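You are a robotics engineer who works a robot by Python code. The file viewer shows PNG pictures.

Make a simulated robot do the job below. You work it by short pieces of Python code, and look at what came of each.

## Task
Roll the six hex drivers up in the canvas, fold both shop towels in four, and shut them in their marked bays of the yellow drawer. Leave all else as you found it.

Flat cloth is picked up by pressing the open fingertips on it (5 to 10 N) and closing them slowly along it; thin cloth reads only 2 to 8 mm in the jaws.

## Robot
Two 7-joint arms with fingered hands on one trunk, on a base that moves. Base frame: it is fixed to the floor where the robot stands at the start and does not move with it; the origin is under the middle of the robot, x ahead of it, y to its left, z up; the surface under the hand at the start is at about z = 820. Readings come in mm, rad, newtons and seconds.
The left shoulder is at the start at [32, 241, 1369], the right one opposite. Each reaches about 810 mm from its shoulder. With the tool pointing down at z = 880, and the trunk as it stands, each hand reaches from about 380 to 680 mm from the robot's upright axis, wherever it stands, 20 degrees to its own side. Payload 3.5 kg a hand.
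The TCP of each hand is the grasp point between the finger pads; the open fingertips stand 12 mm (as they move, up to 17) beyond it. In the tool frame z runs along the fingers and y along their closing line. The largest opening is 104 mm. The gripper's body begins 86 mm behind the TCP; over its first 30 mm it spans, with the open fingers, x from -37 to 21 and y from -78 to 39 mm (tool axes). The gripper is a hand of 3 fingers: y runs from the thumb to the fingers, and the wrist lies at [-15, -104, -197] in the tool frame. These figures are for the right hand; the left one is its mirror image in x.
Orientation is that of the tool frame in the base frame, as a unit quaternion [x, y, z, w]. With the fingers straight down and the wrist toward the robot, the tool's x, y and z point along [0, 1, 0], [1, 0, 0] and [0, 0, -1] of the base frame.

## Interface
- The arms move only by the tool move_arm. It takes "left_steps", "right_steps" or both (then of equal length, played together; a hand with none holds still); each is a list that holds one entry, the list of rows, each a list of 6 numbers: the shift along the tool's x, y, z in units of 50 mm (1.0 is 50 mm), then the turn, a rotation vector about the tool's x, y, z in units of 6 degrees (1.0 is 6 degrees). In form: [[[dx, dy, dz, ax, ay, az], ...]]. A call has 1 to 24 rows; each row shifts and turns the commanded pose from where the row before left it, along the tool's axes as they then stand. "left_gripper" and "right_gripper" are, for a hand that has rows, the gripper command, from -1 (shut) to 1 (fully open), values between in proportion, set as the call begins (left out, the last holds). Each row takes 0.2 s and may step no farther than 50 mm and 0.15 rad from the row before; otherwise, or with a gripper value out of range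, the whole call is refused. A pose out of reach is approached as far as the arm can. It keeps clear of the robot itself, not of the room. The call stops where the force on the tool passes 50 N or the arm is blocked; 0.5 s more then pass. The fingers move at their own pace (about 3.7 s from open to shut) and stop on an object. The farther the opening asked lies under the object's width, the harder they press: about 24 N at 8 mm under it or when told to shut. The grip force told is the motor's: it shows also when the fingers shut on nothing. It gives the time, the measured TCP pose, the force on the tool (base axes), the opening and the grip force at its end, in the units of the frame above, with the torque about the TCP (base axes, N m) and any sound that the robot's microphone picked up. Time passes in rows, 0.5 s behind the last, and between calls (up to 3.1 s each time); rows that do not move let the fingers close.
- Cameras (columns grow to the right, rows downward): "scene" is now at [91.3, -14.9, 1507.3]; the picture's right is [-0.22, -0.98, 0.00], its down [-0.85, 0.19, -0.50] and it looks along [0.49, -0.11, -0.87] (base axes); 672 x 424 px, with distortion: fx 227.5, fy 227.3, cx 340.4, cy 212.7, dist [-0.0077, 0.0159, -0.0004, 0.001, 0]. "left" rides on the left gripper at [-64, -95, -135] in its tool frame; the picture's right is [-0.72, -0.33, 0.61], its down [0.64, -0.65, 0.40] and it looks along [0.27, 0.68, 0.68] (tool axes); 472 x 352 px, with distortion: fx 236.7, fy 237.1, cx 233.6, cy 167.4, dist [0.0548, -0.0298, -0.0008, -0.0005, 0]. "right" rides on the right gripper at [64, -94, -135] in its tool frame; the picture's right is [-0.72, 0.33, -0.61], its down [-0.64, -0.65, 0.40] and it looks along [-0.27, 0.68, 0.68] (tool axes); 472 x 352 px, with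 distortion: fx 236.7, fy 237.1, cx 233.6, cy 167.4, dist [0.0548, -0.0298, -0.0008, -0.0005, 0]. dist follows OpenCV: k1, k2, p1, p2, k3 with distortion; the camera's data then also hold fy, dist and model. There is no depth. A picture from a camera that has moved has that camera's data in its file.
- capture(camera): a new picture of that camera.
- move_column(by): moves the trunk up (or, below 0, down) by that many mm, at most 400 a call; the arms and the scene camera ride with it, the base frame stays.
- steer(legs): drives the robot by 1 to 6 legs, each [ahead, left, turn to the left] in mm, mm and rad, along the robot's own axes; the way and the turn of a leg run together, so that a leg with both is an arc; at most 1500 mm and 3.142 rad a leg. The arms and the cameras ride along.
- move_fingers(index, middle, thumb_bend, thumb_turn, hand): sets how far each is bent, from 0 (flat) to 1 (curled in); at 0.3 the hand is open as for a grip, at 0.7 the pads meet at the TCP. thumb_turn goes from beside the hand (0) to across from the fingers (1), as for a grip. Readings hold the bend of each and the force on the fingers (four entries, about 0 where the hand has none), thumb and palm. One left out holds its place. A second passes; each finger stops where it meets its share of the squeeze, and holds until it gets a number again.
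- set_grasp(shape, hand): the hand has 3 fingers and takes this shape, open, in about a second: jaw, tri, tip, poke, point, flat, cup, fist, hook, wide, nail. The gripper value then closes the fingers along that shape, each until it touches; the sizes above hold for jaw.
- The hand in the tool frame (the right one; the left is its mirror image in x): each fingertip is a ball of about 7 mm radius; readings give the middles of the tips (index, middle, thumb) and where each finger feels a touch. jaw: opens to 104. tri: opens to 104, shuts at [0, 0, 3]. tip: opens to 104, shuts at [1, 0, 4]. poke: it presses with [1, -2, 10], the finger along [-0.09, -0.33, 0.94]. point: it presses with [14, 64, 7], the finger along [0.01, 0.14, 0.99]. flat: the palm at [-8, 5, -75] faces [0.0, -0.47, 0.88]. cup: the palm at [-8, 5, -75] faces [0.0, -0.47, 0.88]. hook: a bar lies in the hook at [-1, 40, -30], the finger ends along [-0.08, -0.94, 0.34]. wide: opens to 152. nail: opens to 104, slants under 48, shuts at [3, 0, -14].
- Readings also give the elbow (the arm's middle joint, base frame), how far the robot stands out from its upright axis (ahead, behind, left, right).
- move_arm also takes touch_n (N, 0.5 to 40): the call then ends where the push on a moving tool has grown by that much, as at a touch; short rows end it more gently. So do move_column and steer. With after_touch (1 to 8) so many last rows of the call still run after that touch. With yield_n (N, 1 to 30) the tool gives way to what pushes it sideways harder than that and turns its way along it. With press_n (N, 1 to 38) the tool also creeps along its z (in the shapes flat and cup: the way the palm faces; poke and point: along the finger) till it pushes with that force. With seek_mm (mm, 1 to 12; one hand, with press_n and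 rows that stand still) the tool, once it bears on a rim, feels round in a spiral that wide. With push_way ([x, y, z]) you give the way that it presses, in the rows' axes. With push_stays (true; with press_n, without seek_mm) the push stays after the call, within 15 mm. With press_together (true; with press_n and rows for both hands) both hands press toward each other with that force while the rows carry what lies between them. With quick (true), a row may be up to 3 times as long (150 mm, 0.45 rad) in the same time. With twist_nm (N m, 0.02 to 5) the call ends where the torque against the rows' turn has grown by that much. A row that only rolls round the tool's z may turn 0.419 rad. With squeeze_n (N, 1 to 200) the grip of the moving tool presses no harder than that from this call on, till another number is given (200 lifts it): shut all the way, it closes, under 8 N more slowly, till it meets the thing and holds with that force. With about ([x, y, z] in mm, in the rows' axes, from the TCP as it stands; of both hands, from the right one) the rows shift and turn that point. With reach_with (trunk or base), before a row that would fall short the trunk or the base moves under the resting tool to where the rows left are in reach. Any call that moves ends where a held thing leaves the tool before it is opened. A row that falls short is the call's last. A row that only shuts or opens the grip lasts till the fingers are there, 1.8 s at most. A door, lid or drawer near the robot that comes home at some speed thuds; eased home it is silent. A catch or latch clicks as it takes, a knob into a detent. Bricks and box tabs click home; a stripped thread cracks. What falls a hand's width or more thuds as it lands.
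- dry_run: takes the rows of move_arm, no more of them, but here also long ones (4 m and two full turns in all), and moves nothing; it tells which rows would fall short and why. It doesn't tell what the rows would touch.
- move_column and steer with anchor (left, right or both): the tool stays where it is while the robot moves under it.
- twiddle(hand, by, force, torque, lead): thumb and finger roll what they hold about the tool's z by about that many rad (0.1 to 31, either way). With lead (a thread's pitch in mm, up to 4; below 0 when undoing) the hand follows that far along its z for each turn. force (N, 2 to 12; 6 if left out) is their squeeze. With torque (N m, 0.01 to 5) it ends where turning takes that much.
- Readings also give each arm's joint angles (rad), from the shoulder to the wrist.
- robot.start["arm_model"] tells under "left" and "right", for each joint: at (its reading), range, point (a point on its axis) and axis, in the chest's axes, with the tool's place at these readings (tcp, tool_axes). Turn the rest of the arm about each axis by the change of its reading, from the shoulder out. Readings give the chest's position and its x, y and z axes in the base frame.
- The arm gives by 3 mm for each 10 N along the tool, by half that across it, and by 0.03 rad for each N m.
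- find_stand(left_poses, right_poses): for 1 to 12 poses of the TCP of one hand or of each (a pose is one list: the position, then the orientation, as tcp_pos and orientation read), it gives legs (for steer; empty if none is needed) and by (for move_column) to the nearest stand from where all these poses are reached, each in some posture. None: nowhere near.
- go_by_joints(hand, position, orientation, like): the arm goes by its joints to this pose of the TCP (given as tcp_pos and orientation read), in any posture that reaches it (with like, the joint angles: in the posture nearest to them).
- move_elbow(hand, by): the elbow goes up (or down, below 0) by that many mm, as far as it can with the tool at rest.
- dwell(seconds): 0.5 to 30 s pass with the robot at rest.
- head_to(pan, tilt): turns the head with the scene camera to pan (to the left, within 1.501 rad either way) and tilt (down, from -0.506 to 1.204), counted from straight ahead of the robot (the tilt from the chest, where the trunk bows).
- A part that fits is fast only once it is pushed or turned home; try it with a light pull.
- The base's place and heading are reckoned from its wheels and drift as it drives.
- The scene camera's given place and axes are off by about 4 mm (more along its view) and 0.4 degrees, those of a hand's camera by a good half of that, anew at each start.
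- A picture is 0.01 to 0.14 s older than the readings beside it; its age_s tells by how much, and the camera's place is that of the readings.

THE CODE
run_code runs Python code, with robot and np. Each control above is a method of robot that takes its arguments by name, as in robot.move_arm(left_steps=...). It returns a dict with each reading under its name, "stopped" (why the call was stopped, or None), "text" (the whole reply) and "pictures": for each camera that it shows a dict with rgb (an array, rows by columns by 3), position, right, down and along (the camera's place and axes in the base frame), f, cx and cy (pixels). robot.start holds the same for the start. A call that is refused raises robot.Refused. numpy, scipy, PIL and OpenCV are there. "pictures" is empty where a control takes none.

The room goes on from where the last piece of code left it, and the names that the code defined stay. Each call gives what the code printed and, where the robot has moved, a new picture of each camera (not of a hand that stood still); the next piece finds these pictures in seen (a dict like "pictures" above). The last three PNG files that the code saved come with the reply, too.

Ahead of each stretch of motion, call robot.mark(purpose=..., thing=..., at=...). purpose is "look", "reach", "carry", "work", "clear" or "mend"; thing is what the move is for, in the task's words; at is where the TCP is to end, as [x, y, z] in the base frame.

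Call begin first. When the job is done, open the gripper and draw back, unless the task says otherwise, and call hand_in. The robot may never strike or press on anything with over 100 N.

Request:
begin()

```text
The code runs in /workdir/runs/start0.
time: 0.0
left_tcp_pos: [281.7, -34.6, 894.7]
left_orientation: [0.707, 0.707, 0.0, 0.0]
left_contact_force: [0.0, 0.0, 0.0]
left_ft_torque: [0.0, 0.0, 0.0]
left_finger_gap: 103.5
left_finger_force: 0.0
left_shape: jaw
left_bend: [0.3, 0.3, 0.3, 0.97]
left_finger forces: [0.0, 0.0, 0.0, 0.0, 0.0, 0.1]
left_fingertips: [[-6.3, 57.4, 3.6], [11.2, 58.2, 3.4], [0.1, -58.8, 1.8]]
left_joint angles: [0.12, 0.079, -1.166, 1.798, -0.482, -1.497, 1.15]
left_elbow: [69.0, 238.0, 1068.0]
right_tcp_pos: [349.4, -444.1, 840.0]
right_orientation: [0.707, 0.707, 0.0, 0.0]
right_contact_force: [0.0, 0.0, 0.0]
right_ft_torque: [0.0, 0.0, 0.0]
right_finger_gap: 103.5
right_finger_force: 0.1
right_shape: jaw
right_bend: [0.3, 0.3, 0.3, 0.97]
right_finger forces: [0.0, 0.1, 0.1, 0.0, 0.0, 0.0]
right_fingertips: [[5.9, 58.1, 3.5], [-11.3, 59.9, 3.9], [0.0, -58.4, 1.3]]
right_joint angles: [0.159, 1.213, -0.984, 1.574, 0.115, -0.314, 1.265]
right_elbow: [64.0, -515.0, 1243.0]
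trunk travel left (down, up): [-463.0, 291.0]
robot x, y, heading: [-3.3, -0.8, -0.001]
stands out: [430.0, 240.0, 310.0, 580.0]
chest position: [12.2, 0.0, 1369.3]
chest axes: [[0.9994, 0.0, -0.034], [0.0, 1.0, 0.0], [0.034, 0.0, 0.9994]]
head pan, tilt: [-0.223, 1.049]
at 0 s; pictures: scene, right, left
```

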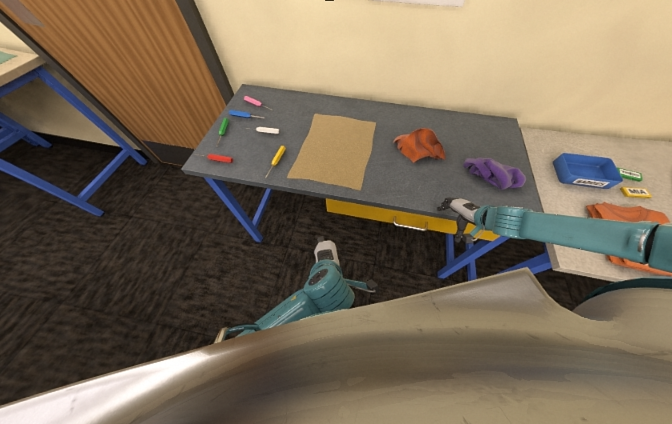

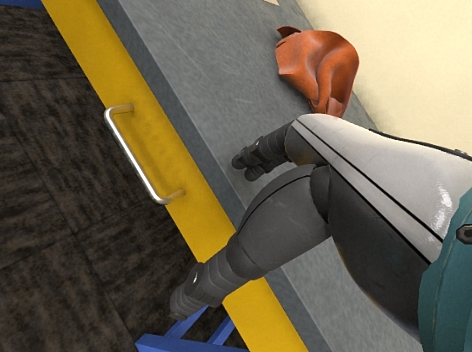

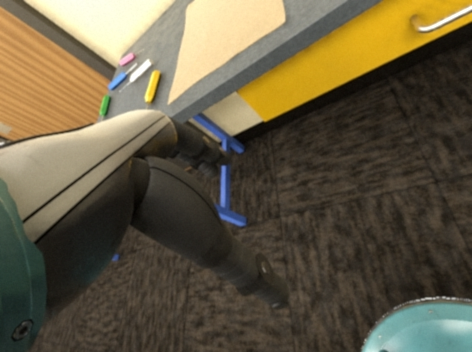

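```python
import numpy as np, cv2, json
from PIL import Image
from scipy.spatial.transform import Rotation as R
print(robot.start.keys())
print({k:(v if k!='rgb' else v.shape) for k,v in robot.start['pictures']['scene'].items()})
print(json.dumps(robot.start['arm_model'],default=lambda o:o.tolist() if hasattr(o,'tolist') else str(o)))
p=robot.start['pictures']['scene']
def up(pic,box,s,name):
    im=pic['rgb'][box[1]:box[3],box[0]:box[2]]
    im=cv2.resize(im,None,fx=s,fy=s,interpolation=cv2.INTER_CUBIC)
    Image.fromarray(im).save(name)
up(p,(170,60,430,260),4,'a.png')
up(p,(380,90,672,300),4,'b.png')
print([m for m in dir(robot) if not m.startswith('_')])
```

```text
dict_keys(['stopped', 'text', 'time', 'left_tcp_pos', 'left_orientation', 'left_contact_force', 'left_ft_torque', 'left_finger_gap', 'left_finger_force', 'left_shape', 'left_bend', 'left_finger forces', 'left_fingertips', 'left_joint angles', 'left_elbow', 'right_tcp_pos', 'right_orientation', 'right_contact_force', 'right_ft_torque', 'right_finger_gap', 'right_finger_force', 'right_shape', 'right_bend', 'right_finger forces', 'right_fingertips', 'right_joint angles', 'right_elbow', 'trunk travel left (down, up)', 'robot x, y, heading', 'stands out', 'chest position', 'chest axes', 'head pan, tilt', 'pictures', 'arm_model'])
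{'position': array([  91.3,  -14.9, 1507.3]), 'right': array([-0.2215, -0.9752,  0.    ]), 'down': array([-0.8455,  0.192 , -0.4983]), 'along': array([ 0.4859, -0.1104, -0.867 ]), 'f': 227.5, 'cx': 340.4, 'cy': 212.7, 'fy': 227.3, 'dist': array([-0.0077,  0.0159, -0.0004,  0.001 ,  0.    ]), 'model': 'radial', 'age_s': 0.046, 'rgb': (424, 672, 3)}
{"left": {"at": [0.1199, 0.07802, -1.16588, 1.79734, -0.48189, -1.49732, 1.15017], "range": [[-1.15192, 2.96706], [-0.40143, 2.56563], [-2.56563, 2.56563], [0.03491, 2.51327], [-2.86234, 2.86234], [-2.00713, 2.00713], [-3.00197, 3.00197]], "point": [[20.0, 173.5, 0.0], [20.0, 240.5, 0.0], [30.8, 247.6, -89.6], [67.5, 237.7, -299.2], [105.7, 152.9, -309.3], [174.4, -19.5, -271.7], [208.9, -19.5, -314.4]], "axis": [[0.0, -1.0, 0.0], [0.9928, 0.0, 0.1197], [-0.1193, -0.0779, 0.9898], [-0.9088, -0.3928, -0.1405], [-0.3627, 0.9104, -0.199], [-0.7099, -0.4083, -0.5739], [-0.6287, 0.0002, 0.7776]], "slides": [false, false, false, false, false, false, false], "tcp": [285.5, -34.6, -465.2], "tool_axes": [[0.0001, 1.0, -0.0001], [0.9994, -0.0001, 0.0341], [0.0341, -0.0001, -0.9994]]}, "right": {"at": [0.159, 1.21248, -0.98471, 1.57359, 0.11589, -0.31346, 1.26501], "range": [[-1.15192, 2.96706], [-0.40143, 2.56563], [-2.56563, 2.56563], [0.03491, 2.51327], [-2.86234, 2.86234], [-2.00713, 2.00713], [-3.00197, 3.00197]], "point": [[20.0, -173.5, 0.0], [20.0, -240.5, 0.0], [25.0, -325.3, -31.3], [56.0, -514.6, -124.1], [117.3, -515.2, -194.8], [244.0, -459.4, -323.9], [278.6, -459.3, -366.7]], "axis": [[0.0, -1.0, 0.0], [-0.9874, 0.0, -0.1583], [0.0555, -0.9365, -0.3464], [0.7406, -0.194, 0.6433], [0.6695, 0.2948, -0.6818], [0.7422, -0.3009, 0.5988], [0.6281, 0.0008, -0.7782]], "slides": [false, false, false, false, false, false, false], "tcp":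 [355.0, -444.1, -517.5], "tool_axes": [[-0.0007, 1.0, 0.0004], [0.9994, 0.0007, 0.0333], [0.0333, 0.0005, -0.9994]]}}
['Refused', 'start']
at 0 s; pictures: a.png, b.png
```

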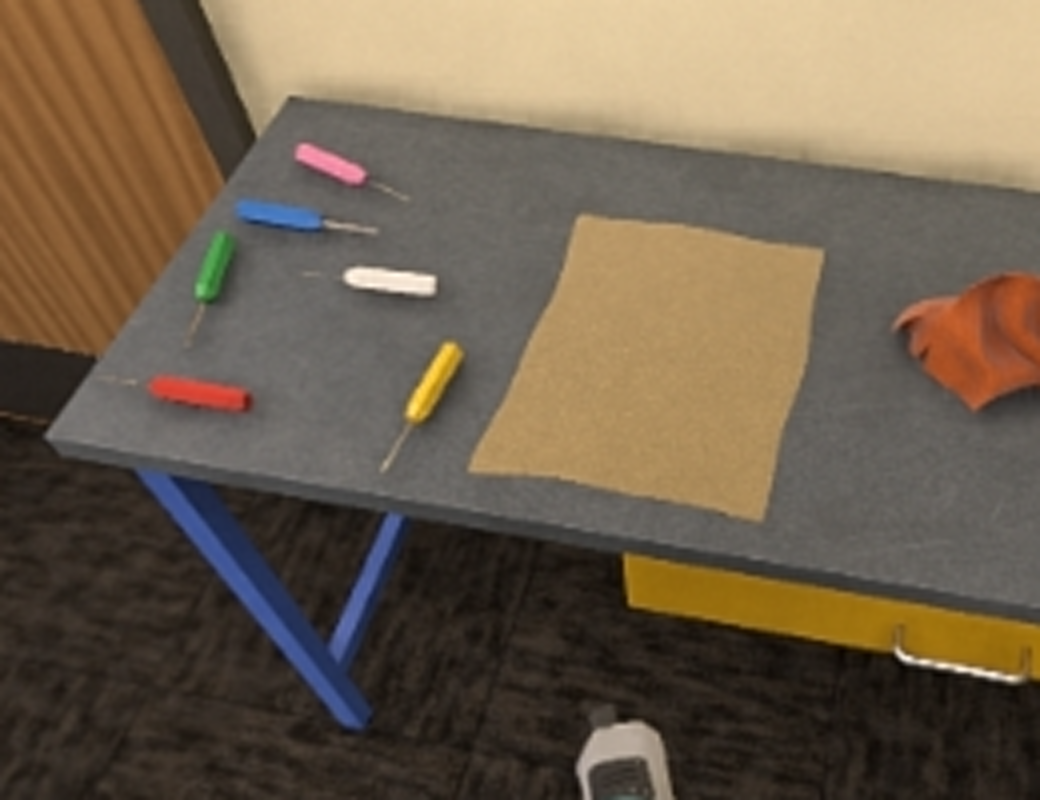

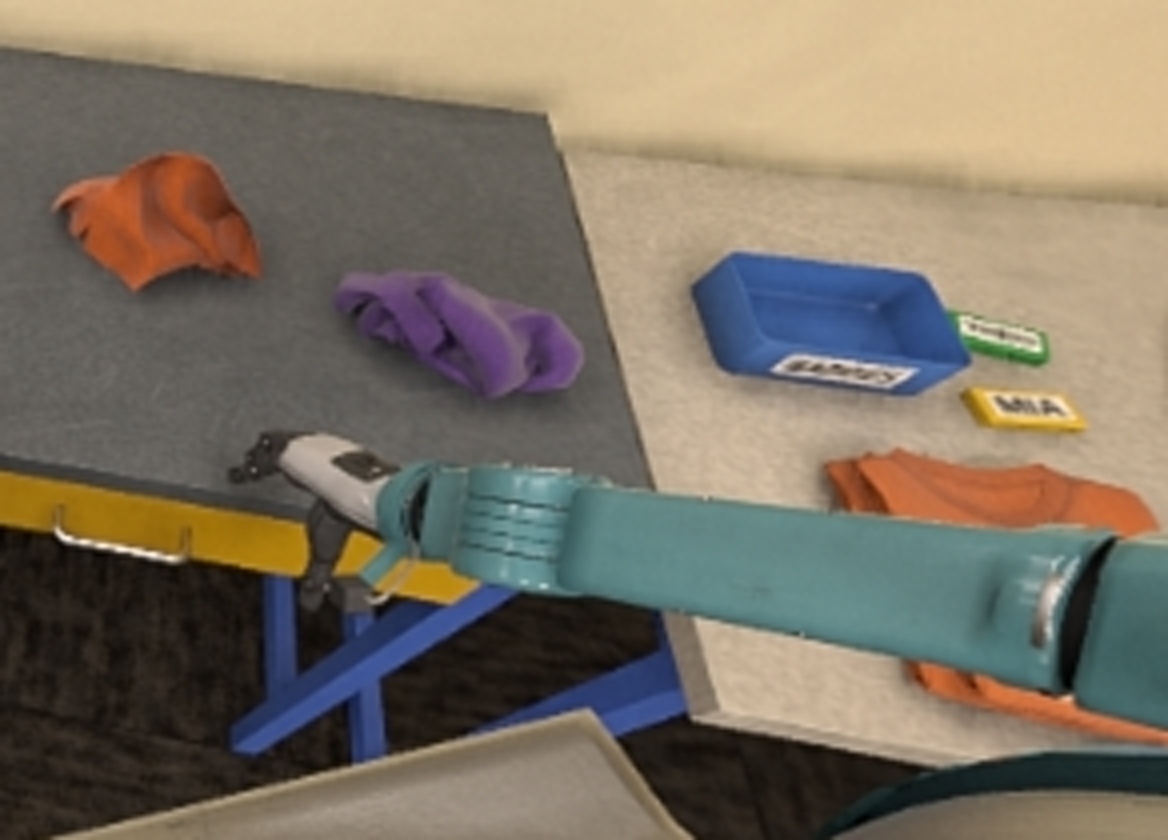

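```python
def Kof(p): return np.array([[p['f'],0,p['cx']],[0,p.get('fy',p['f']),p['cy']],[0,0,1.]])
def Rof(p):
    M=np.stack([p['right'],p['down'],p['along']],1).astype(float)
    u,s,vt=np.linalg.svd(M); return u@vt
def ray(p,u,v):
    x=cv2.undistortPoints(np.array([[[u,v]]],float),Kof(p),np.array(p['dist'],float))[0,0]
    d=Rof(p)@np.array([x[0],x[1],1.]); return d/np.linalg.norm(d)
def bp(p,u,v,z):
    d=ray(p,u,v); o=np.array(p['position'],float); return o+d*(z-o[2])/d[2]
def proj(p,P):
    P=np.atleast_2d(np.array(P,float)); c=(P-p['position'])@Rof(p)
    k=p['dist']; x=c[:,0]/c[:,2]; y=c[:,1]/c[:,2]; r2=x*x+y*y
    f=1+k[0]*r2+k[1]*r2*r2+k[4]*r2**3
    xd=x*f+2*k[2]*x*y+k[3]*(r2+2*x*x); yd=y*f+k[2]*(r2+2*y*y)+2*k[3]*x*y
    uv=np.stack([p['f']*xd+p['cx'],p.get('fy',p['f'])*yd+p['cy']],1)
    uv[(c[:,2]<=1)|(r2>4.5)]=-1e4
    return uv
def tri(obs):
    A=np.zeros((3,3));b=np.zeros(3)
    for p,u,v in obs:
        d=ray(p,u,v);M=np.eye(3)-np.outer(d,d);A+=M;b+=M@p['position']
    X=np.linalg.solve(A,b)
    return X,[np.round(proj(p,X)[0]-[u,v],1).tolist() for p,u,v in obs]
def ortho(p,x0,x1,y0,y1,z,s=1.0,name=None,grid=50,marks=[]):
    # x up, y left
    xs=x1-(np.arange(int((x1-x0)*s))+.5)/s; ys=y1-(np.arange(int((y1-y0)*s))+.5)/s
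    X,Y=np.meshgrid(xs,ys,indexing='ij')
    uv=proj(p,np.stack([X.ravel(),Y.ravel(),np.full(X.size,z)],1)).astype(np.float32)
    im=cv2.remap(p['rgb'],uv[:,0].reshape(X.shape),uv[:,1].reshape(X.shape),cv2.INTER_CUBIC)
    raw=im.copy()
    if grid:
        ov=im.copy()
        for x in np.arange(np.ceil(x0/grid)*grid,x1,grid):
            r=int((x1-x)*s); cv2.line(ov,(0,r),(im.shape[1],r),(255,255,255),1)
        for y in np.arange(np.ceil(y0/grid)*grid,y1,grid):
            c=int((y1-y)*s); cv2.line(ov,(c,0),(c,im.shape[0]),(255,255,255),1)
        im=cv2.addWeighted(ov,0.25,im,0.75,0)
        for x in np.arange(np.ceil(x0/grid)*grid,x1,grid):
            r=int((x1-x)*s); cv2.putText(im,str(int(x)),(2,r-2),0,0.4,(0,255,255),1)
        for y in np.arange(np.ceil(y0/grid)*grid,y1,grid):
            c=int((y1-y)*s); cv2.putText(im,str(int(y)),(c+1,12),0,0.38,(0,255,255),1)
    for m in marks:
        cv2.drawMarker(im,(int((y1-m[1])*s),int((x1-m[0])*s)),(255,0,0),cv2.MARKER_CROSS,10,1)
    if name: Image.fromarray(im).save(name)
    return raw
np.set_printoptions(precision=1,suppress=True)
p0=robot.start['pictures']['scene']; pr0=robot.start['pictures']['right']; pl0=robot.start['pictures']['left']
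ortho(p0,200,1000,-900,750,820,0.9,'a.png')
for n,(u,v) in dict(fl=(182,169),bl=(243,84),br=(517,118),c1=(287.5,177.5),c2=(361,190),c3=(376,122.5),c4=(315,113.5)).items(): print(n,bp(p0,u,v,820))
print(tri([(p0,394.5,222.5),(pr0,107,112)]))
print(tri([(p0,425,229.5),(pr0,160,202)]))
print(tri([(p0,287.5,177.5),(pl0,168,104)]))
print(tri([(p0,361,190),(pl0,286,22)]))
print(tri([(p0,414,162.5),(pr0,279,74)]))
```

```text
fl [806.8 459.9 820. ]
bl [1336.3  218.9  820. ]
br [ 783.3 -995.1  820. ]
c1 [673.   60.7 820. ]
c2 [ 554.1 -198.1  820. ]
c3 [ 899.3 -363.1  820. ]
c4 [1022.5 -104.9  820. ]
(array([ 440.3, -308.8,  724.1]), [[-0.0, 0.2], [0.7, -0.3]])
(array([ 392.9, -419.4,  712. ]), [[0.1, -0.4], [-1.2, 0.7]])
(array([674.2,  56.5, 821.7]), [[1.0, -0.7], [-0.8, 2.0]])
(array([ 550.4, -197.7,  825.3]), [[0.3, -0.0], [-0.5, 0.6]])
(array([ 635. , -438.9,  823. ]), [[0.2, -0.1], [-0.5, -0.1]])
at 0 s; pictures: a.png
```

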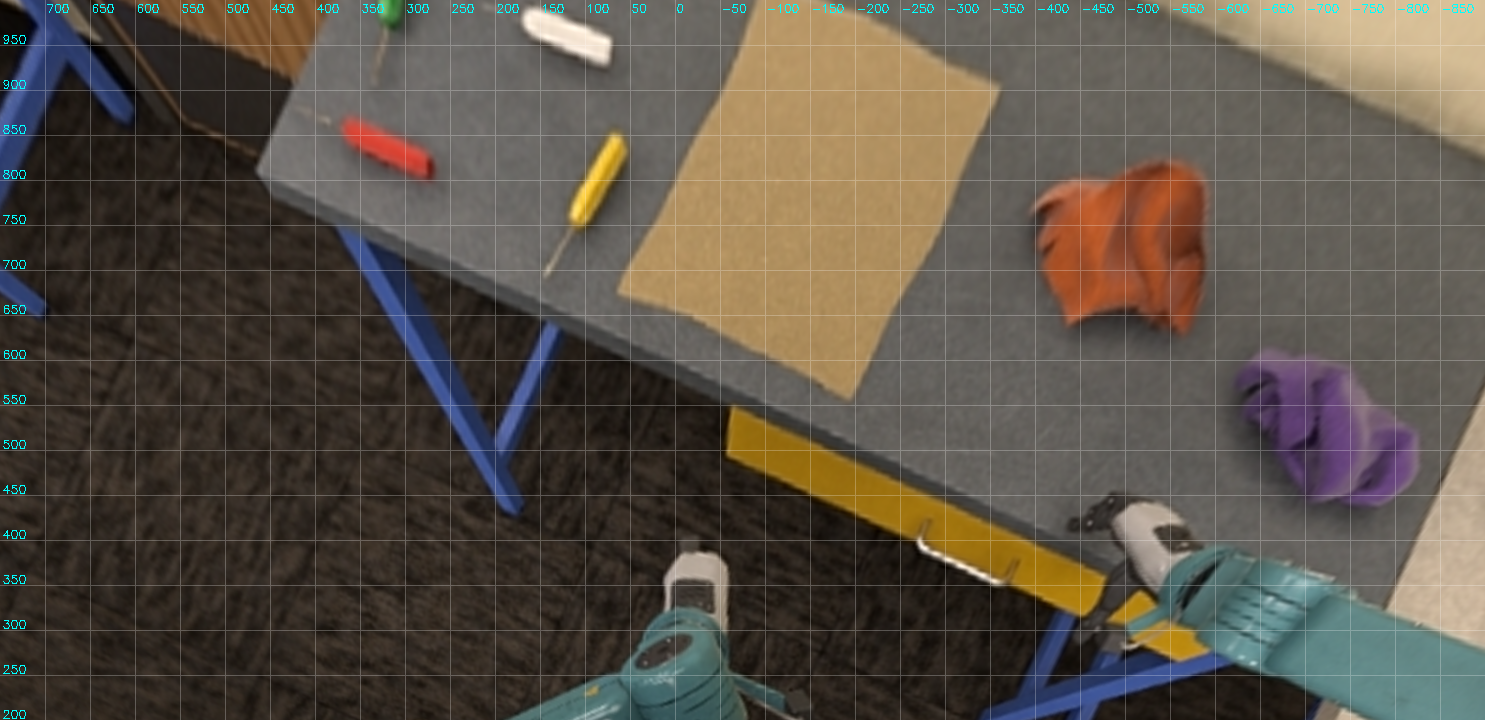

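```python
# bench frame: u = depth (from front edge), v = to the left
pts=[bp(p0,u,v,821) for u,v in [(182,169),(250,181),(330,195),(430,211)]]
print(np.array(pts))
th=np.radians(-24.5)
class F: pass
TF=F(); TF.o=np.array([550.,-100.,0]); TF.th=th
def TR(): return R.from_euler('z',TF.th)
def T2B(P): return TR().apply(np.array(P,float))+TF.o
def B2T(P): return TR().inv().apply(np.array(P,float)-TF.o)
def inT(p):
    q=dict(p); q['position']=B2T(p['position'])
    for k in('right','down','along'): q[k]=TR().inv().apply(np.array(p[k],float))
    return q
print(B2T(np.array(pts)))
ortho(inT(p0),-350,650,-1050,700,821,0.85,'a.png')
print(B2T([0,0,0]),B2T([440.3,-308.8,724.1]),B2T([392.9,-419.4,712]))
up(pr0,(0,0,472,352),2.5,'b.png')
```

```text
[[ 805.8  459.2  821. ]
 [ 687.   201.2  821. ]
 [ 556.9  -81.8  821. ]
 [ 413.2 -409.   821. ]]
[[   0.8  614.9  821. ]
 [  -0.3  330.9  821. ]
 [  -1.3   19.4  821. ]
 [   3.7 -337.9  821. ]]
[-541.9 -137.1    0. ] [ -13.2 -235.5  724.1] [ -10.5 -355.8  712. ]
at 0 s; pictures: a.png, b.png
```

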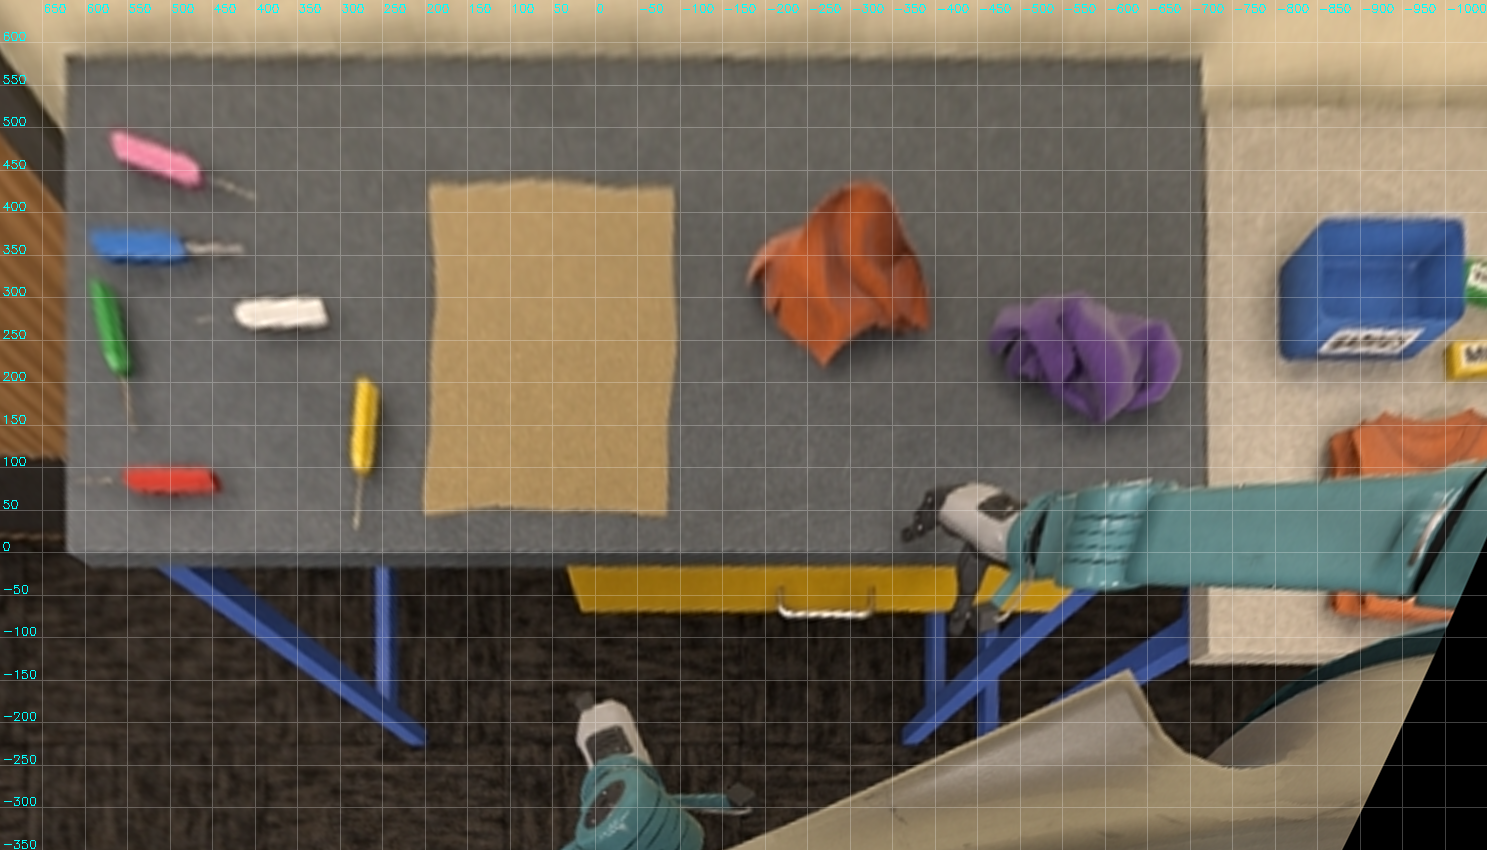

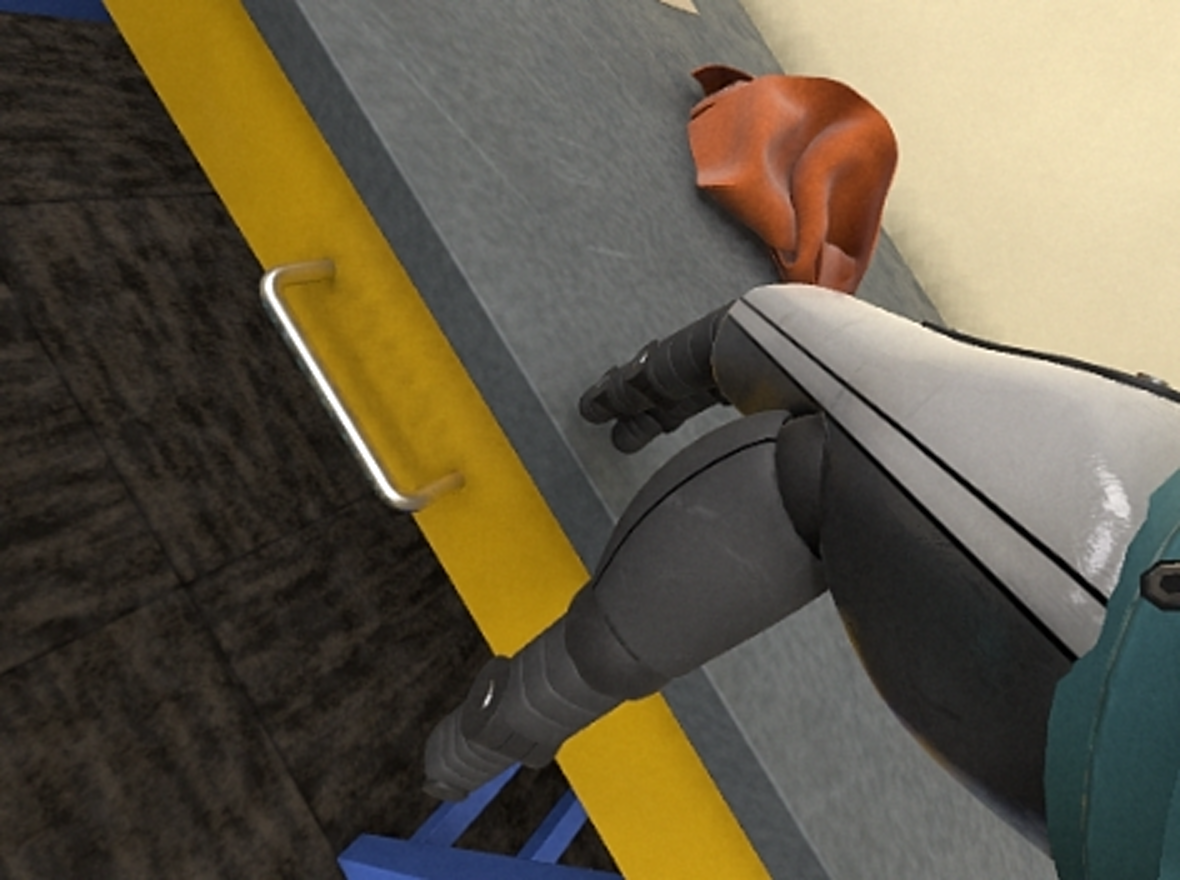

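```python
R0=R.from_quat([0.70710678,0.70710678,0,0])
def oriT(yaw=0,pitch=0,roll=0):
    # bench frame: yaw of tool y from +u; pitch>0: hand leans forward (tips point back); roll about closing line
    return R.from_euler('z',yaw,degrees=True)*R.from_euler('y',pitch,degrees=True)*R.from_euler('x',roll,degrees=True)*R0
def poseB(P,Rt): return list(T2B(P))+list((TR()*Rt).as_quat())
AM=robot.start['arm_model']
def fk(h,q,full=False):
    m=AM[h]; Rm=np.eye(3); t=np.zeros(3); pts=[];axs=[]
    for i in range(7):
        a=np.array(m['axis'][i]); a=a/np.linalg.norm(a); p=np.array(m['point'][i])
        pts.append(Rm@p+t); axs.append(Rm@a)
        Ri=R.from_rotvec(a*(q[i]-m['at'][i])).as_matrix()
        t=Rm@(p-Ri@p)+t; Rm=Rm@Ri
    P=Rm@np.array(m['tcp'])+t; Rt=Rm@np.array(m['tool_axes']).T
    return (P,Rt,np.array(pts),np.array(axs)) if full else (P,Rt)
for h in('left','right'):
    P,Rt,pts,axs=fk(h,AM[h]['at'],True)
    print(h,(pts-P)@Rt, np.round(axs@Rt,2).tolist())
    print(np.linalg.norm(pts[3]-pts[1]),np.linalg.norm(pts[5]-pts[3]))
Z=832
L=[poseB([150,272,Z],oriT(-90)),poseB([85,498,Z],oriT(0)),poseB([282,370,Z],oriT(0)),poseB([262,571,Z],oriT(-80)),poseB([360,540,Z],oriT(0)),poseB([465,517,Z],oriT(20)),poseB([150,55,Z],oriT(0)),poseB([250,55,Z],oriT(0))]
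r=robot.find_stand(left_poses=L); print(r)
r=robot.find_stand(left_poses=[poseB([50,150,Z],oriT(0)),poseB([450,150,Z+60],oriT(0))],right_poses=[poseB([50,-50,Z],oriT(0)),poseB([450,-50,Z+60],oriT(0))]); print(r)
```

```text
left [[ 208.  -249.5 -474. ]
 [ 275.  -249.5 -474. ]
 [ 282.1 -241.8 -384.1]
 [ 272.3 -212.2 -173.4]
 [ 187.5 -174.4 -162. ]
 [  15.1 -104.4 -197.2]
 [  15.1  -71.4 -153.3]] [[-1.0, 0.0, 0.0], [0.0, 1.0, -0.09], [-0.08, -0.09, -0.99], [-0.39, -0.91, 0.11], [0.91, -0.37, 0.19], [-0.41, -0.73, 0.55], [0.0, -0.6, -0.8]]
302.9599478478962 279.88515501898274
right [[ 271.  -317.4 -528.2]
 [ 204.  -317.4 -528.2]
 [ 119.2 -313.5 -496.8]
 [ -70.1 -285.8 -403.2]
 [ -70.8 -226.9 -330.5]
 [ -15.1 -104.5 -197.2]
 [ -15.1  -71.3 -153.3]] [[-1.0, -0.0, -0.0], [0.0, -0.99, 0.13], [-0.94, 0.04, 0.35], [-0.19, 0.76, -0.62], [0.29, 0.65, 0.7], [-0.3, 0.76, -0.57], [0.0, 0.6, 0.8]]
303.03072451485843 279.8411692371228
{'stopped': None, 'text': 'legs: [[525.0, 150.0, 0.0], [0.0, 0.0, -0.524]]\nby: -100.0', 'legs': [[525.0, 150.0, 0.0], [0.0, 0.0, -0.524]], 'by': -100.0, 'pictures': {}}
{'stopped': None, 'text': 'legs: None\nby: None', 'legs': None, 'by': None, 'pictures': {}}
at 0 s; pictures: scene
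```

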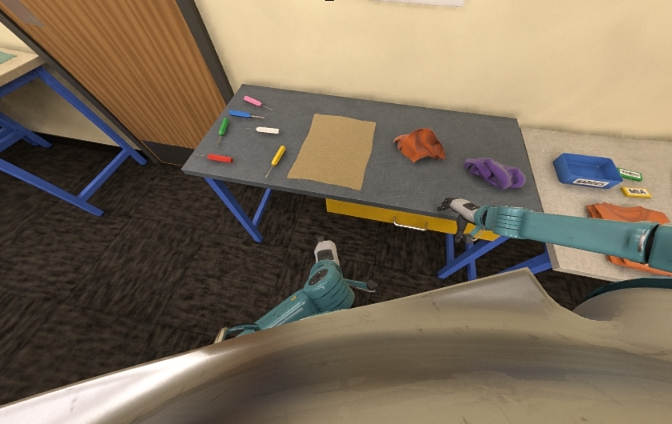

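```python
for uv in [(362,350),(385,315),(420,300),(450,298),(471,302)]:
    print(uv,[bp(pl0,*uv,z).round(0).tolist() for z in (100,250,400,700,850)])
up(pl0,(0,0,472,352),2.5,'a.png')
from scipy.optimize import least_squares
def ik(h,P,Rt,q0=None,tries=6,marg=0.03):
    rg=np.array(AM[h]['range']); lo=rg[:,0]+marg; hi=rg[:,1]-marg
    best=None; rs=np.random.RandomState(0)
    for k in range(tries):
        s=np.clip(q0 if (k==0 and q0 is not None) else np.array([0.5,0.6,-0.8,1.4,0,-0.5,1.2])+rs.randn(7)*(0.6 if k else 0),lo+1e-3,hi-1e-3)
        def f(q):
            p,r=fk(h,q); return np.r_[p-P,200*R.from_matrix(r@Rt.T).as_rotvec(),0.05*(q-s)]
        o=least_squares(f,s,bounds=(lo,hi),max_nfev=60)
        e=np.linalg.norm(o.fun[:6])
        if best is None or e<best[0]: best=(e,o.x)
        if e<0.5: break
    return best
# leg feet of the bench
for uv in [(259,241),(441,277),(470,281)]:
    print(B2T(bp(p0,*uv,0)))
for name,l in dict(a=[poseB([50,150,Z],oriT(0))],b=[poseB([500,150,Z],oriT(0))],c=[poseB([50,150,Z],oriT(0)),poseB([450,150,Z+60],oriT(0))],d=[poseB([560,300,Z],oriT(0))]).items():
    r=robot.find_stand(left_poses=l); 
    if r['legs']:
        print(name,r['text'],B2T([r['legs'][0][0],r['legs'][0][1],0]))
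    else: print(name,r['text'])
```

```text
(362, 350) [[203.0, 162.0, 100.0], [201.0, 120.0, 250.0], [198.0, 78.0, 400.0], [193.0, -6.0, 700.0], [191.0, -49.0, 850.0]]
(385, 315) [[248.0, 48.0, 100.0], [238.0, 24.0, 250.0], [228.0, 0.0, 400.0], [209.0, -47.0, 700.0], [199.0, -71.0, 850.0]]
(420, 300) [[240.0, -56.0, 100.0], [232.0, -63.0, 250.0], [223.0, -70.0, 400.0], [206.0, -84.0, 700.0], [198.0, -91.0, 850.0]]
(450, 298) [[215.0, -119.0, 100.0], [210.0, -116.0, 250.0], [206.0, -113.0, 400.0], [197.0, -106.0, 700.0], [193.0, -103.0, 850.0]]
(471, 302) [[188.0, -151.0, 100.0], [188.0, -143.0, 250.0], [188.0, -134.0, 400.0], [188.0, -118.0, 700.0], [188.0, -109.0, 850.0]]
[ 49. 585.   0.]
[  51.6 -683.3    0. ]
[  63.5 -867.3    0. ]
a legs: []
by: -400.0
b legs: [[375.0, -150.0, 0.0], [0.0, 0.0, -0.524]]
by: -200.0 [-138.5 -118.1    0. ]
c legs: [[375.0, -150.0, 0.0], [0.0, 0.0, -0.524]]
by: -100.0 [-138.5 -118.1    0. ]
d legs: [[525.0, 75.0, 0.0], [0.0, 0.0, -0.524]]
by: -200.0 [-95.3 148.9   0. ]
at 0 s; pictures: scene, a.png
```

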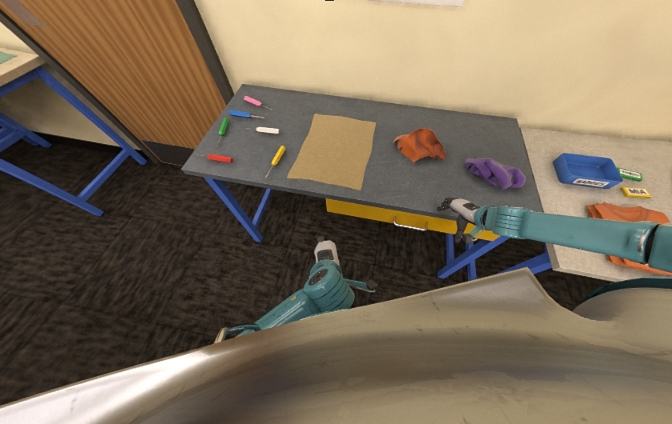

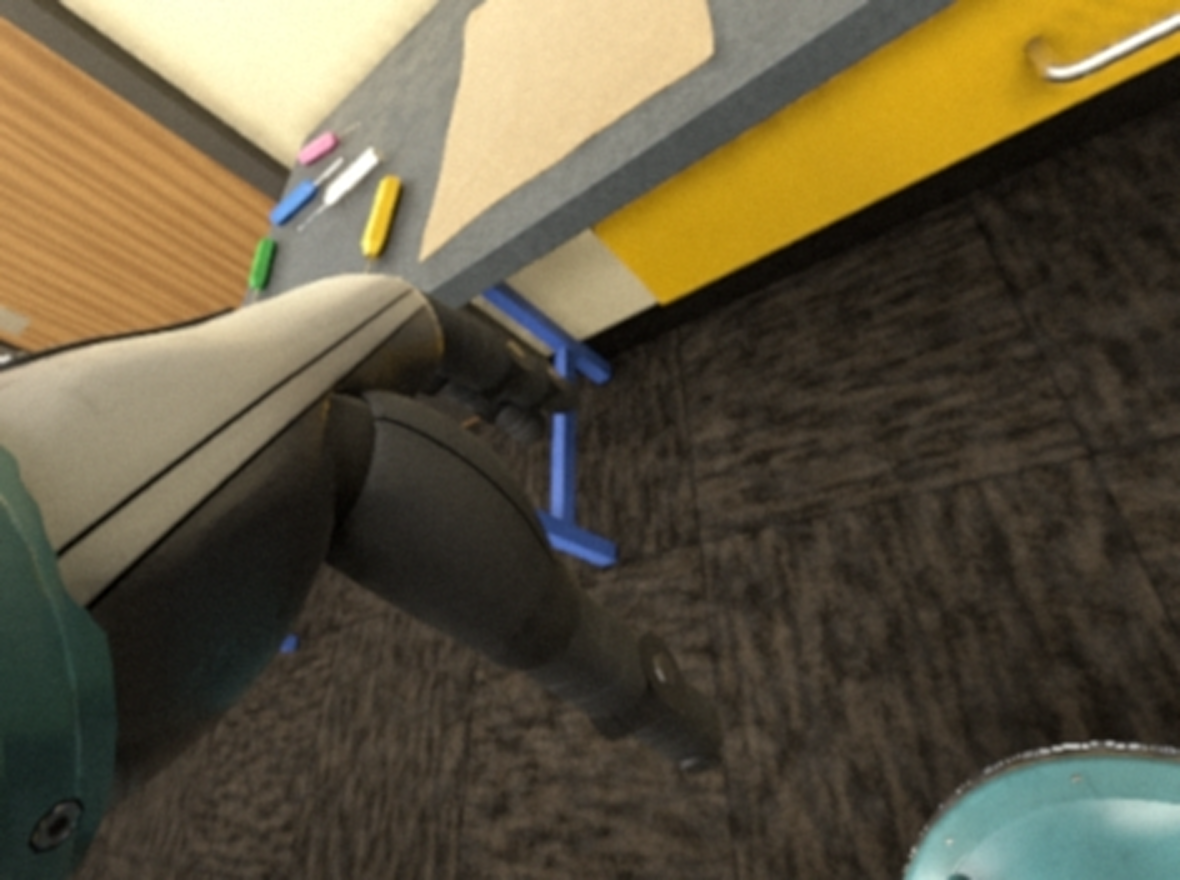

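```python
from scipy.interpolate import PchipInterpolator, CubicSpline
from scipy.spatial.transform import Slerp
S=dict(robot.start)
def upd(r):
    for k,v in r.items():
        if k!='pictures': S[k]=v
    return r
def cur(h): return np.array(S[h+'_tcp_pos'],float),R.from_quat(S[h+'_orientation'])
def curT(h):
    p,r=cur(h); return B2T(p),TR().inv()*r
def rows_from(p,r,poses):
    out=[]
    for P,Q in poses:
        d=r.inv().apply(np.array(P)-p)/50; a=np.degrees((r.inv()*Q).as_rotvec())/6
        out.append([float(x) for x in np.r_[d,a]]); p=np.array(P);r=Q
    return out
def path(p,r,wps,n=None,step=35,astep=0.11,ease=0.6):
    Ps=np.array([p]+[w[0] for w in wps],float); Qs=[r]
    for w in wps: Qs.append(w[1] if w[1] is not None else Qs[-1])
    seg=[max(np.linalg.norm(Ps[i+1]-Ps[i])/step,(Qs[i].inv()*Qs[i+1]).magnitude()/astep,1e-3) for i in range(len(wps))]
    t=np.r_[0,np.cumsum(seg)]
    if n is None: n=max(1,int(np.ceil(t[-1]*1.1)))
    f=PchipInterpolator(t,Ps) ; sl=Slerp(t,R.concatenate(Qs))
    x=np.arange(1,n+1)/n; 
    s=x-ease*0.4*np.sin(2*np.pi*x)/(2*np.pi)
    s=np.clip(s*t[-1],0,t[-1])
    return [(f(a),sl(a)) for a in s]
def show(r,hands=('left','right')):
    if r.get('stopped'): print('STOPPED:',r['stopped'])
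    for h in hands:
        p,q=curT(h); e=(q*R0.inv()).as_euler('ZYX',degrees=True)
        print(h[0].upper(),'T',p,'ypr',e,'F',np.array(S[h+'_contact_force']),'gap',S[h+'_finger_gap'],'grip',S[h+'_finger_force'],'q',np.round(S[h+'_joint angles'],2).tolist())
    known=('time','left_','right_','trunk travel','robot x','stands out','chest','head pan','at ')
    for l in r['text'].split('\n'):
        if not l.startswith(known): print('  >',l)
def mv(left=None,right=None,lg=None,rg=None,frame='T',n=None,step=35,astep=0.11,ease=0.6,hold=0,dry=False,quiet=False,**kw):
    W={}
    for h,w in(('left',left),('right',right)):
        if w is None: continue
        if frame=='T': w=[(T2B(a),None if b is None else TR()*b) for a,b in w]
        W[h]=w
    if n is None: n=max(len(path(*cur(h),W[h],None,step,astep,ease)) for h in W)
    rows={h:rows_from(*cur(h),path(*cur(h),W[h],n,step,astep,ease))+[[0.]*6]*hold for h in W}
    N=n+hold
    for h in rows:
        a=np.array(rows[h]); assert np.linalg.norm(a[:,:3],axis=1).max()<=1.0 and np.linalg.norm(a[:,3:],axis=1).max()<=1.43,(h,np.linalg.norm(a[:,:3],axis=1).max(),np.linalg.norm(a[:,3:],axis=1).max())
    for i in range(0,N,24):
        args={h+'_steps':[rows[h][i:i+24]] for h in rows}
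        if dry:
            r=robot.dry_run(**args); print(N,'rows',r['text']); return r
        if i==0:
            if lg is not None: args['left_gripper']=float(lg)
            if rg is not None: args['right_gripper']=float(rg)
        r=upd(robot.move_arm(**args,**kw))
        if r['stopped']: break
    if not quiet or r['stopped']: show(r,list(W))
    return r
def body(): print('base',S['robot x, y, heading'],'out',S['stands out'],'chest',S['chest position'],S['chest axes'],'trunk',S['trunk travel left (down, up)'],'head',S['head pan, tilt'])
def mark(purpose,thing,atT): robot.mark(purpose=purpose,thing=thing,at=[float(x) for x in T2B(atT)])
robot.mark(purpose='reach',thing='hex drivers',at=[350,220,1000])
r=mv(left=[([350,230,1000],oriT(-35))],right=[([345,-430,900],None),([310,-300,1000],oriT(20))],frame='B')
body()
r=upd(robot.move_column(by=-170,anchor='both')); show(r); body()
```

```text
L T [-319.3  217.7 1000.9] ypr [-10.7  -0.2   0.2] F [ 0.2  0.4 -0.6] gap 103.5 grip 0.1 q [0.32, 1.17, -0.8, 2.26, 0.71, -0.86, 0.43]
R T [-135.4 -281.4 1000.2] ypr [44.7 -0.1  0.1] F [-0.1  0.1 -0.6] gap 103.7 grip 0.1 q [0.24, 1.5, -0.93, 2.36, 0.37, -0.68, 1.0]
  > left joints allow a turn about the tool's z of: [3.665, -1.396]
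  > right joints allow a turn about the tool's z of: [1.396, -0.175]
base [-3.3, -0.8, -0.001] out [420.0, 240.0, 580.0, 610.0] chest [12.2, 0.0, 1369.0] [[0.9994, 0.0, -0.0341], [0.0, 1.0, 0.0], [0.0341, 0.0, 0.9994]] trunk [-463.0, 291.0] head [-0.223, 1.049]
L T [-319.1  217.2 1000.5] ypr [-10.6  -0.2   0.2] F [-0.6 -0.4 -1. ] gap 103.5 grip 0.0 q [0.43, 1.26, -0.77, 2.39, 0.82, -0.94, 0.48]
R T [-135.2 -281.5 1000.5] ypr [44.6 -0.1  0.2] F [ 0.2 -0.3  0. ] gap 103.7 grip 0.1 q [0.32, 1.66, -0.88, 2.5, 0.52, -0.69, 1.0]
  > right hand out of reach, approached as far as the arm can: row 1
base [-3.3, -0.8, -0.001] out [420.0, 240.0, 590.0, 610.0] chest [20.0, -0.0, 1316.6] [[0.9984, 0.0, -0.056], [0.0, 1.0, 0.0], [0.056, 0.0, 0.9984]] trunk [-411.0, 343.0] head [-0.223, 1.049]
at 4 s; pictures: scene, right, left
```

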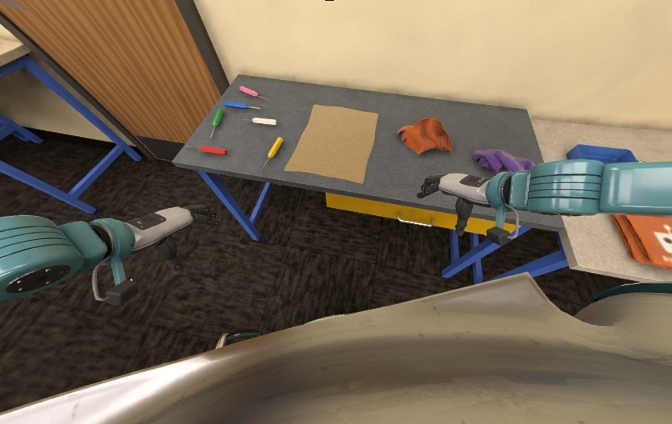

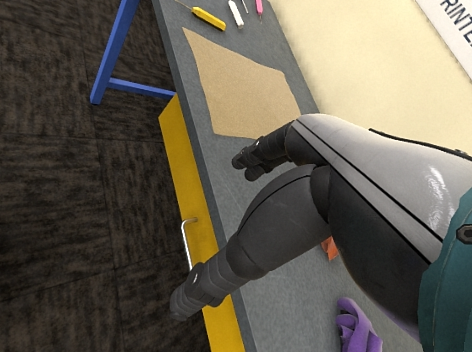

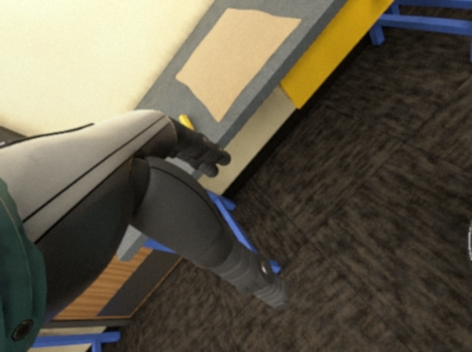

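```python
def chestT(u,v,hd,d):
    pit=0.034+0.022/52*d
    Rz=R.from_euler('z',hd,degrees=True)
    return np.array([u,v,1369-d])+Rz.apply([357*np.sin(pit),0,0]), (Rz*R.from_euler('y',pit)).as_matrix()
def reach(h,st,P,Q,q0=None):
    c,Rc=chestT(*st)
    e,q=ik(h,Rc.T@(np.array(P,float)-c),Rc.T@Q.as_matrix(),q0,tries=3,marg=0.08)
    return e,q
tests=[('yel',[150,272,832],oriT(-90)),('red',[85,498,832],oriT(0)),('red+',[85,498,930],oriT(0)),('wht',[282,370,832],oriT(0)),('grn',[262,571,832],oriT(-80)),('blu',[360,540,832],oriT(0)),('pnk',[465,517,832],oriT(-20)),('can',[150,70,832],oriT(0)),('can+',[150,70,930],oriT(0)),('can2',[240,70,832],oriT(0))]
for st in [(-230,150,0,200),(-200,200,0,200),(-230,200,0,260),(-200,130,0,260)]:
    print(st,[(n,round(reach('left',st,P,Q)[0])) for n,P,Q in tests])
```

```text
(-230, 150, 0, 200) [('yel', 0), ('red', 16), ('red+', 41), ('wht', 0), ('grn', 0), ('blu', 0), ('pnk', 1), ('can', 0), ('can+', 0), ('can2', 0)]
(-200, 200, 0, 200) [('yel', 0), ('red', 50), ('red+', 78), ('wht', 0), ('grn', 0), ('blu', 0), ('pnk', 0), ('can', 0), ('can+', 0), ('can2', 0)]
(-230, 200, 0, 260) [('yel', 0), ('red', 60), ('red+', 65), ('wht', 0), ('grn', 0), ('blu', 0), ('pnk', 0), ('can', 0), ('can+', 0), ('can2', 0)]
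(-200, 130, 0, 260) [('yel', 0), ('red', 43), ('red+', 50), ('wht', 0), ('grn', 0), ('blu', 0), ('pnk', 0), ('can', 0), ('can+', 0), ('can2', 0)]
at 4 s; pictures: none, as the robot has not moved
```

```python
tests=[('yel',[150,272,832],oriT(-90)),('yel+',[150,272,920],oriT(-90)),('red',[85,498,832],oriT(0)),('red+',[85,498,920],oriT(0)),('wht',[282,370,832],oriT(0)),('grn',[262,571,832],oriT(-78)),('blu',[360,540,832],oriT(0)),('pnk',[465,517,832],oriT(-22)),('can',[145,70,832],oriT(0)),('can+',[145,70,920],oriT(0)),('can2',[220,70,832],oriT(0))]
for st in [(-230,130,0,52),(-230,100,0,100),(-250,130,0,100),(-230,100,0,220),(-230,130,0,220),(-230,60,0,260)]:
    print(st,[(n,round(reach('left',st,P,Q)[0])) for n,P,Q in tests])
print(B2T([-3.3,-0.8,0]))
```

```text
(-230, 130, 0, 52) [('yel', 0), ('yel+', 0), ('red', 0), ('red+', 0), ('wht', 0), ('grn', 19), ('blu', 0), ('pnk', 64), ('can', 0), ('can+', 0), ('can2', 0)]
(-230, 100, 0, 100) [('yel', 0), ('yel+', 0), ('red', 0), ('red+', 0), ('wht', 0), ('grn', 12), ('blu', 0), ('pnk', 50), ('can', 0), ('can+', 0), ('can2', 0)]
(-250, 130, 0, 100) [('yel', 0), ('yel+', 0), ('red', 0), ('red+', 0), ('wht', 0), ('grn', 11), ('blu', 0), ('pnk', 56), ('can', 0), ('can+', 0), ('can2', 0)]
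(-230, 100, 0, 220) [('yel', 0), ('yel+', 0), ('red', 1), ('red+', 19), ('wht', 0), ('grn', 0), ('blu', 0), ('pnk', 10), ('can', 0), ('can+', 0), ('can2', 0)]
(-230, 130, 0, 220) [('yel', 0), ('yel+', 0), ('red', 16), ('red+', 35), ('wht', 0), ('grn', 0), ('blu', 0), ('pnk', 3), ('can', 0), ('can+', 0), ('can2', 0)]
(-230, 60, 0, 260) [('yel', 0), ('yel+', 0), ('red', 0), ('red+', 1), ('wht', 0), ('grn', 0), ('blu', 0), ('pnk', 13), ('can', 0), ('can+', 0), ('can2', 0)]
[-544.6 -139.2    0. ]
at 4 s; pictures: none, as the robot has not moved
```

```python
def leg_to(u,v,hd=0):
    x,y,h=S['robot x, y, heading']; tgt=T2B([u,v,0]); th=TF.th+np.radians(hd)-h
    D=R.from_euler('z',-h).apply([tgt[0]-x,tgt[1]-y,0])[:2]
    V=np.eye(2) if abs(th)<1e-4 else np.array([[np.sin(th),-(1-np.cos(th))],[1-np.cos(th),np.sin(th)]])/th
    a=np.linalg.solve(V,D); return [float(a[0]),float(a[1]),float(th)]
def baseT():
    x,y,h=S['robot x, y, heading']; return B2T([x,y,0])[:2],np.degrees(h-TF.th)
lg=leg_to(-230,130); print(lg)
mark('reach','hex drivers',[120,360,1000])
r=upd(robot.steer(legs=[lg])); show(r); body(); print(baseT())
r=upd(robot.head_to(pan=0.25,tilt=0.95))
```

```text
[367.2502813479655, 197.9776049968483, -0.4266056667386107]
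L T [ 111.2  370.7 1000.1] ypr [-34.2  -0.1   0.1] F [-1.1  1.3 -0.7] gap 103.5 grip 0.0 q [0.43, 1.26, -0.77, 2.39, 0.82, -0.94, 0.48]
R T [  80.1 -159.9  999.9] ypr [21.  -0.1  0.2] F [-0.8  0.2 -0.4] gap 103.7 grip 0.0 q [0.32, 1.65, -0.88, 2.49, 0.52, -0.69, 1.0]
base [391.7, 122.6, -0.413] out [420.0, 240.0, 590.0, 610.0] chest [410.7, 112.4, 1316.5] [[0.9151, -0.3995, -0.0557], [0.4001, 0.9165, 0.0003], [0.051, -0.0225, 0.9984]] trunk [-411.0, 343.0] head [-0.223, 1.049]
(array([-236.4,  136.9]), np.float64(0.8368430610970015))
at 8 s; pictures: scene, right, left
```

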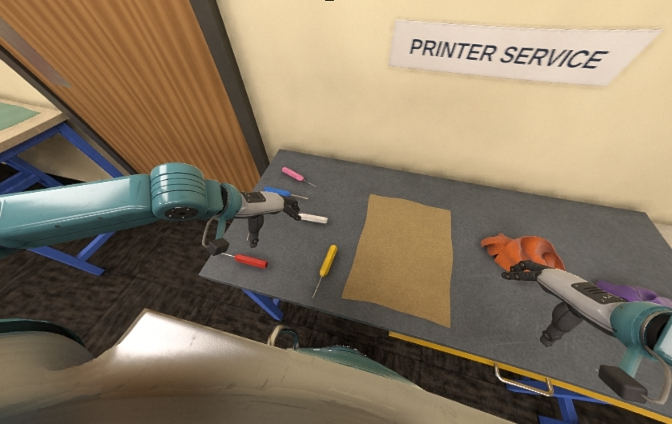

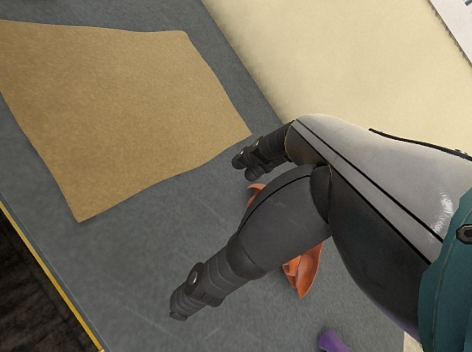

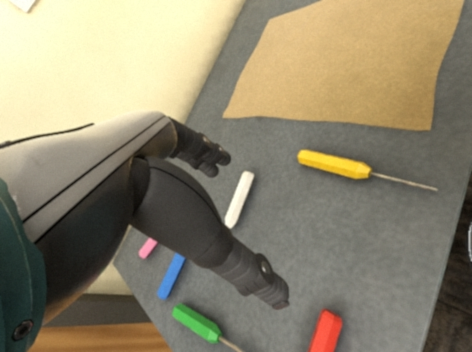

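```python
def cap(c,n=4):
    ims=[]
    for i in range(n):
        r=robot.capture(camera=c); p=r['pictures'][c]; ims.append(p['rgb'].astype(np.float32))
    p=dict(p); p['rgb']=np.clip(np.mean(ims,0)+.5,0,255).astype(np.uint8); return p
ps=cap('scene'); pl=cap('left'); pr=cap('right')
ortho(inT(ps),-200,620,-500,680,821,1.2,'a.png')
ortho(inT(pl),-30,520,-130,680,821,1.6,'b.png')
up(pl,(140,120,472,352),3.5,'c.png')
```

```text
at 8 s; pictures: a.png, b.png, c.png
```

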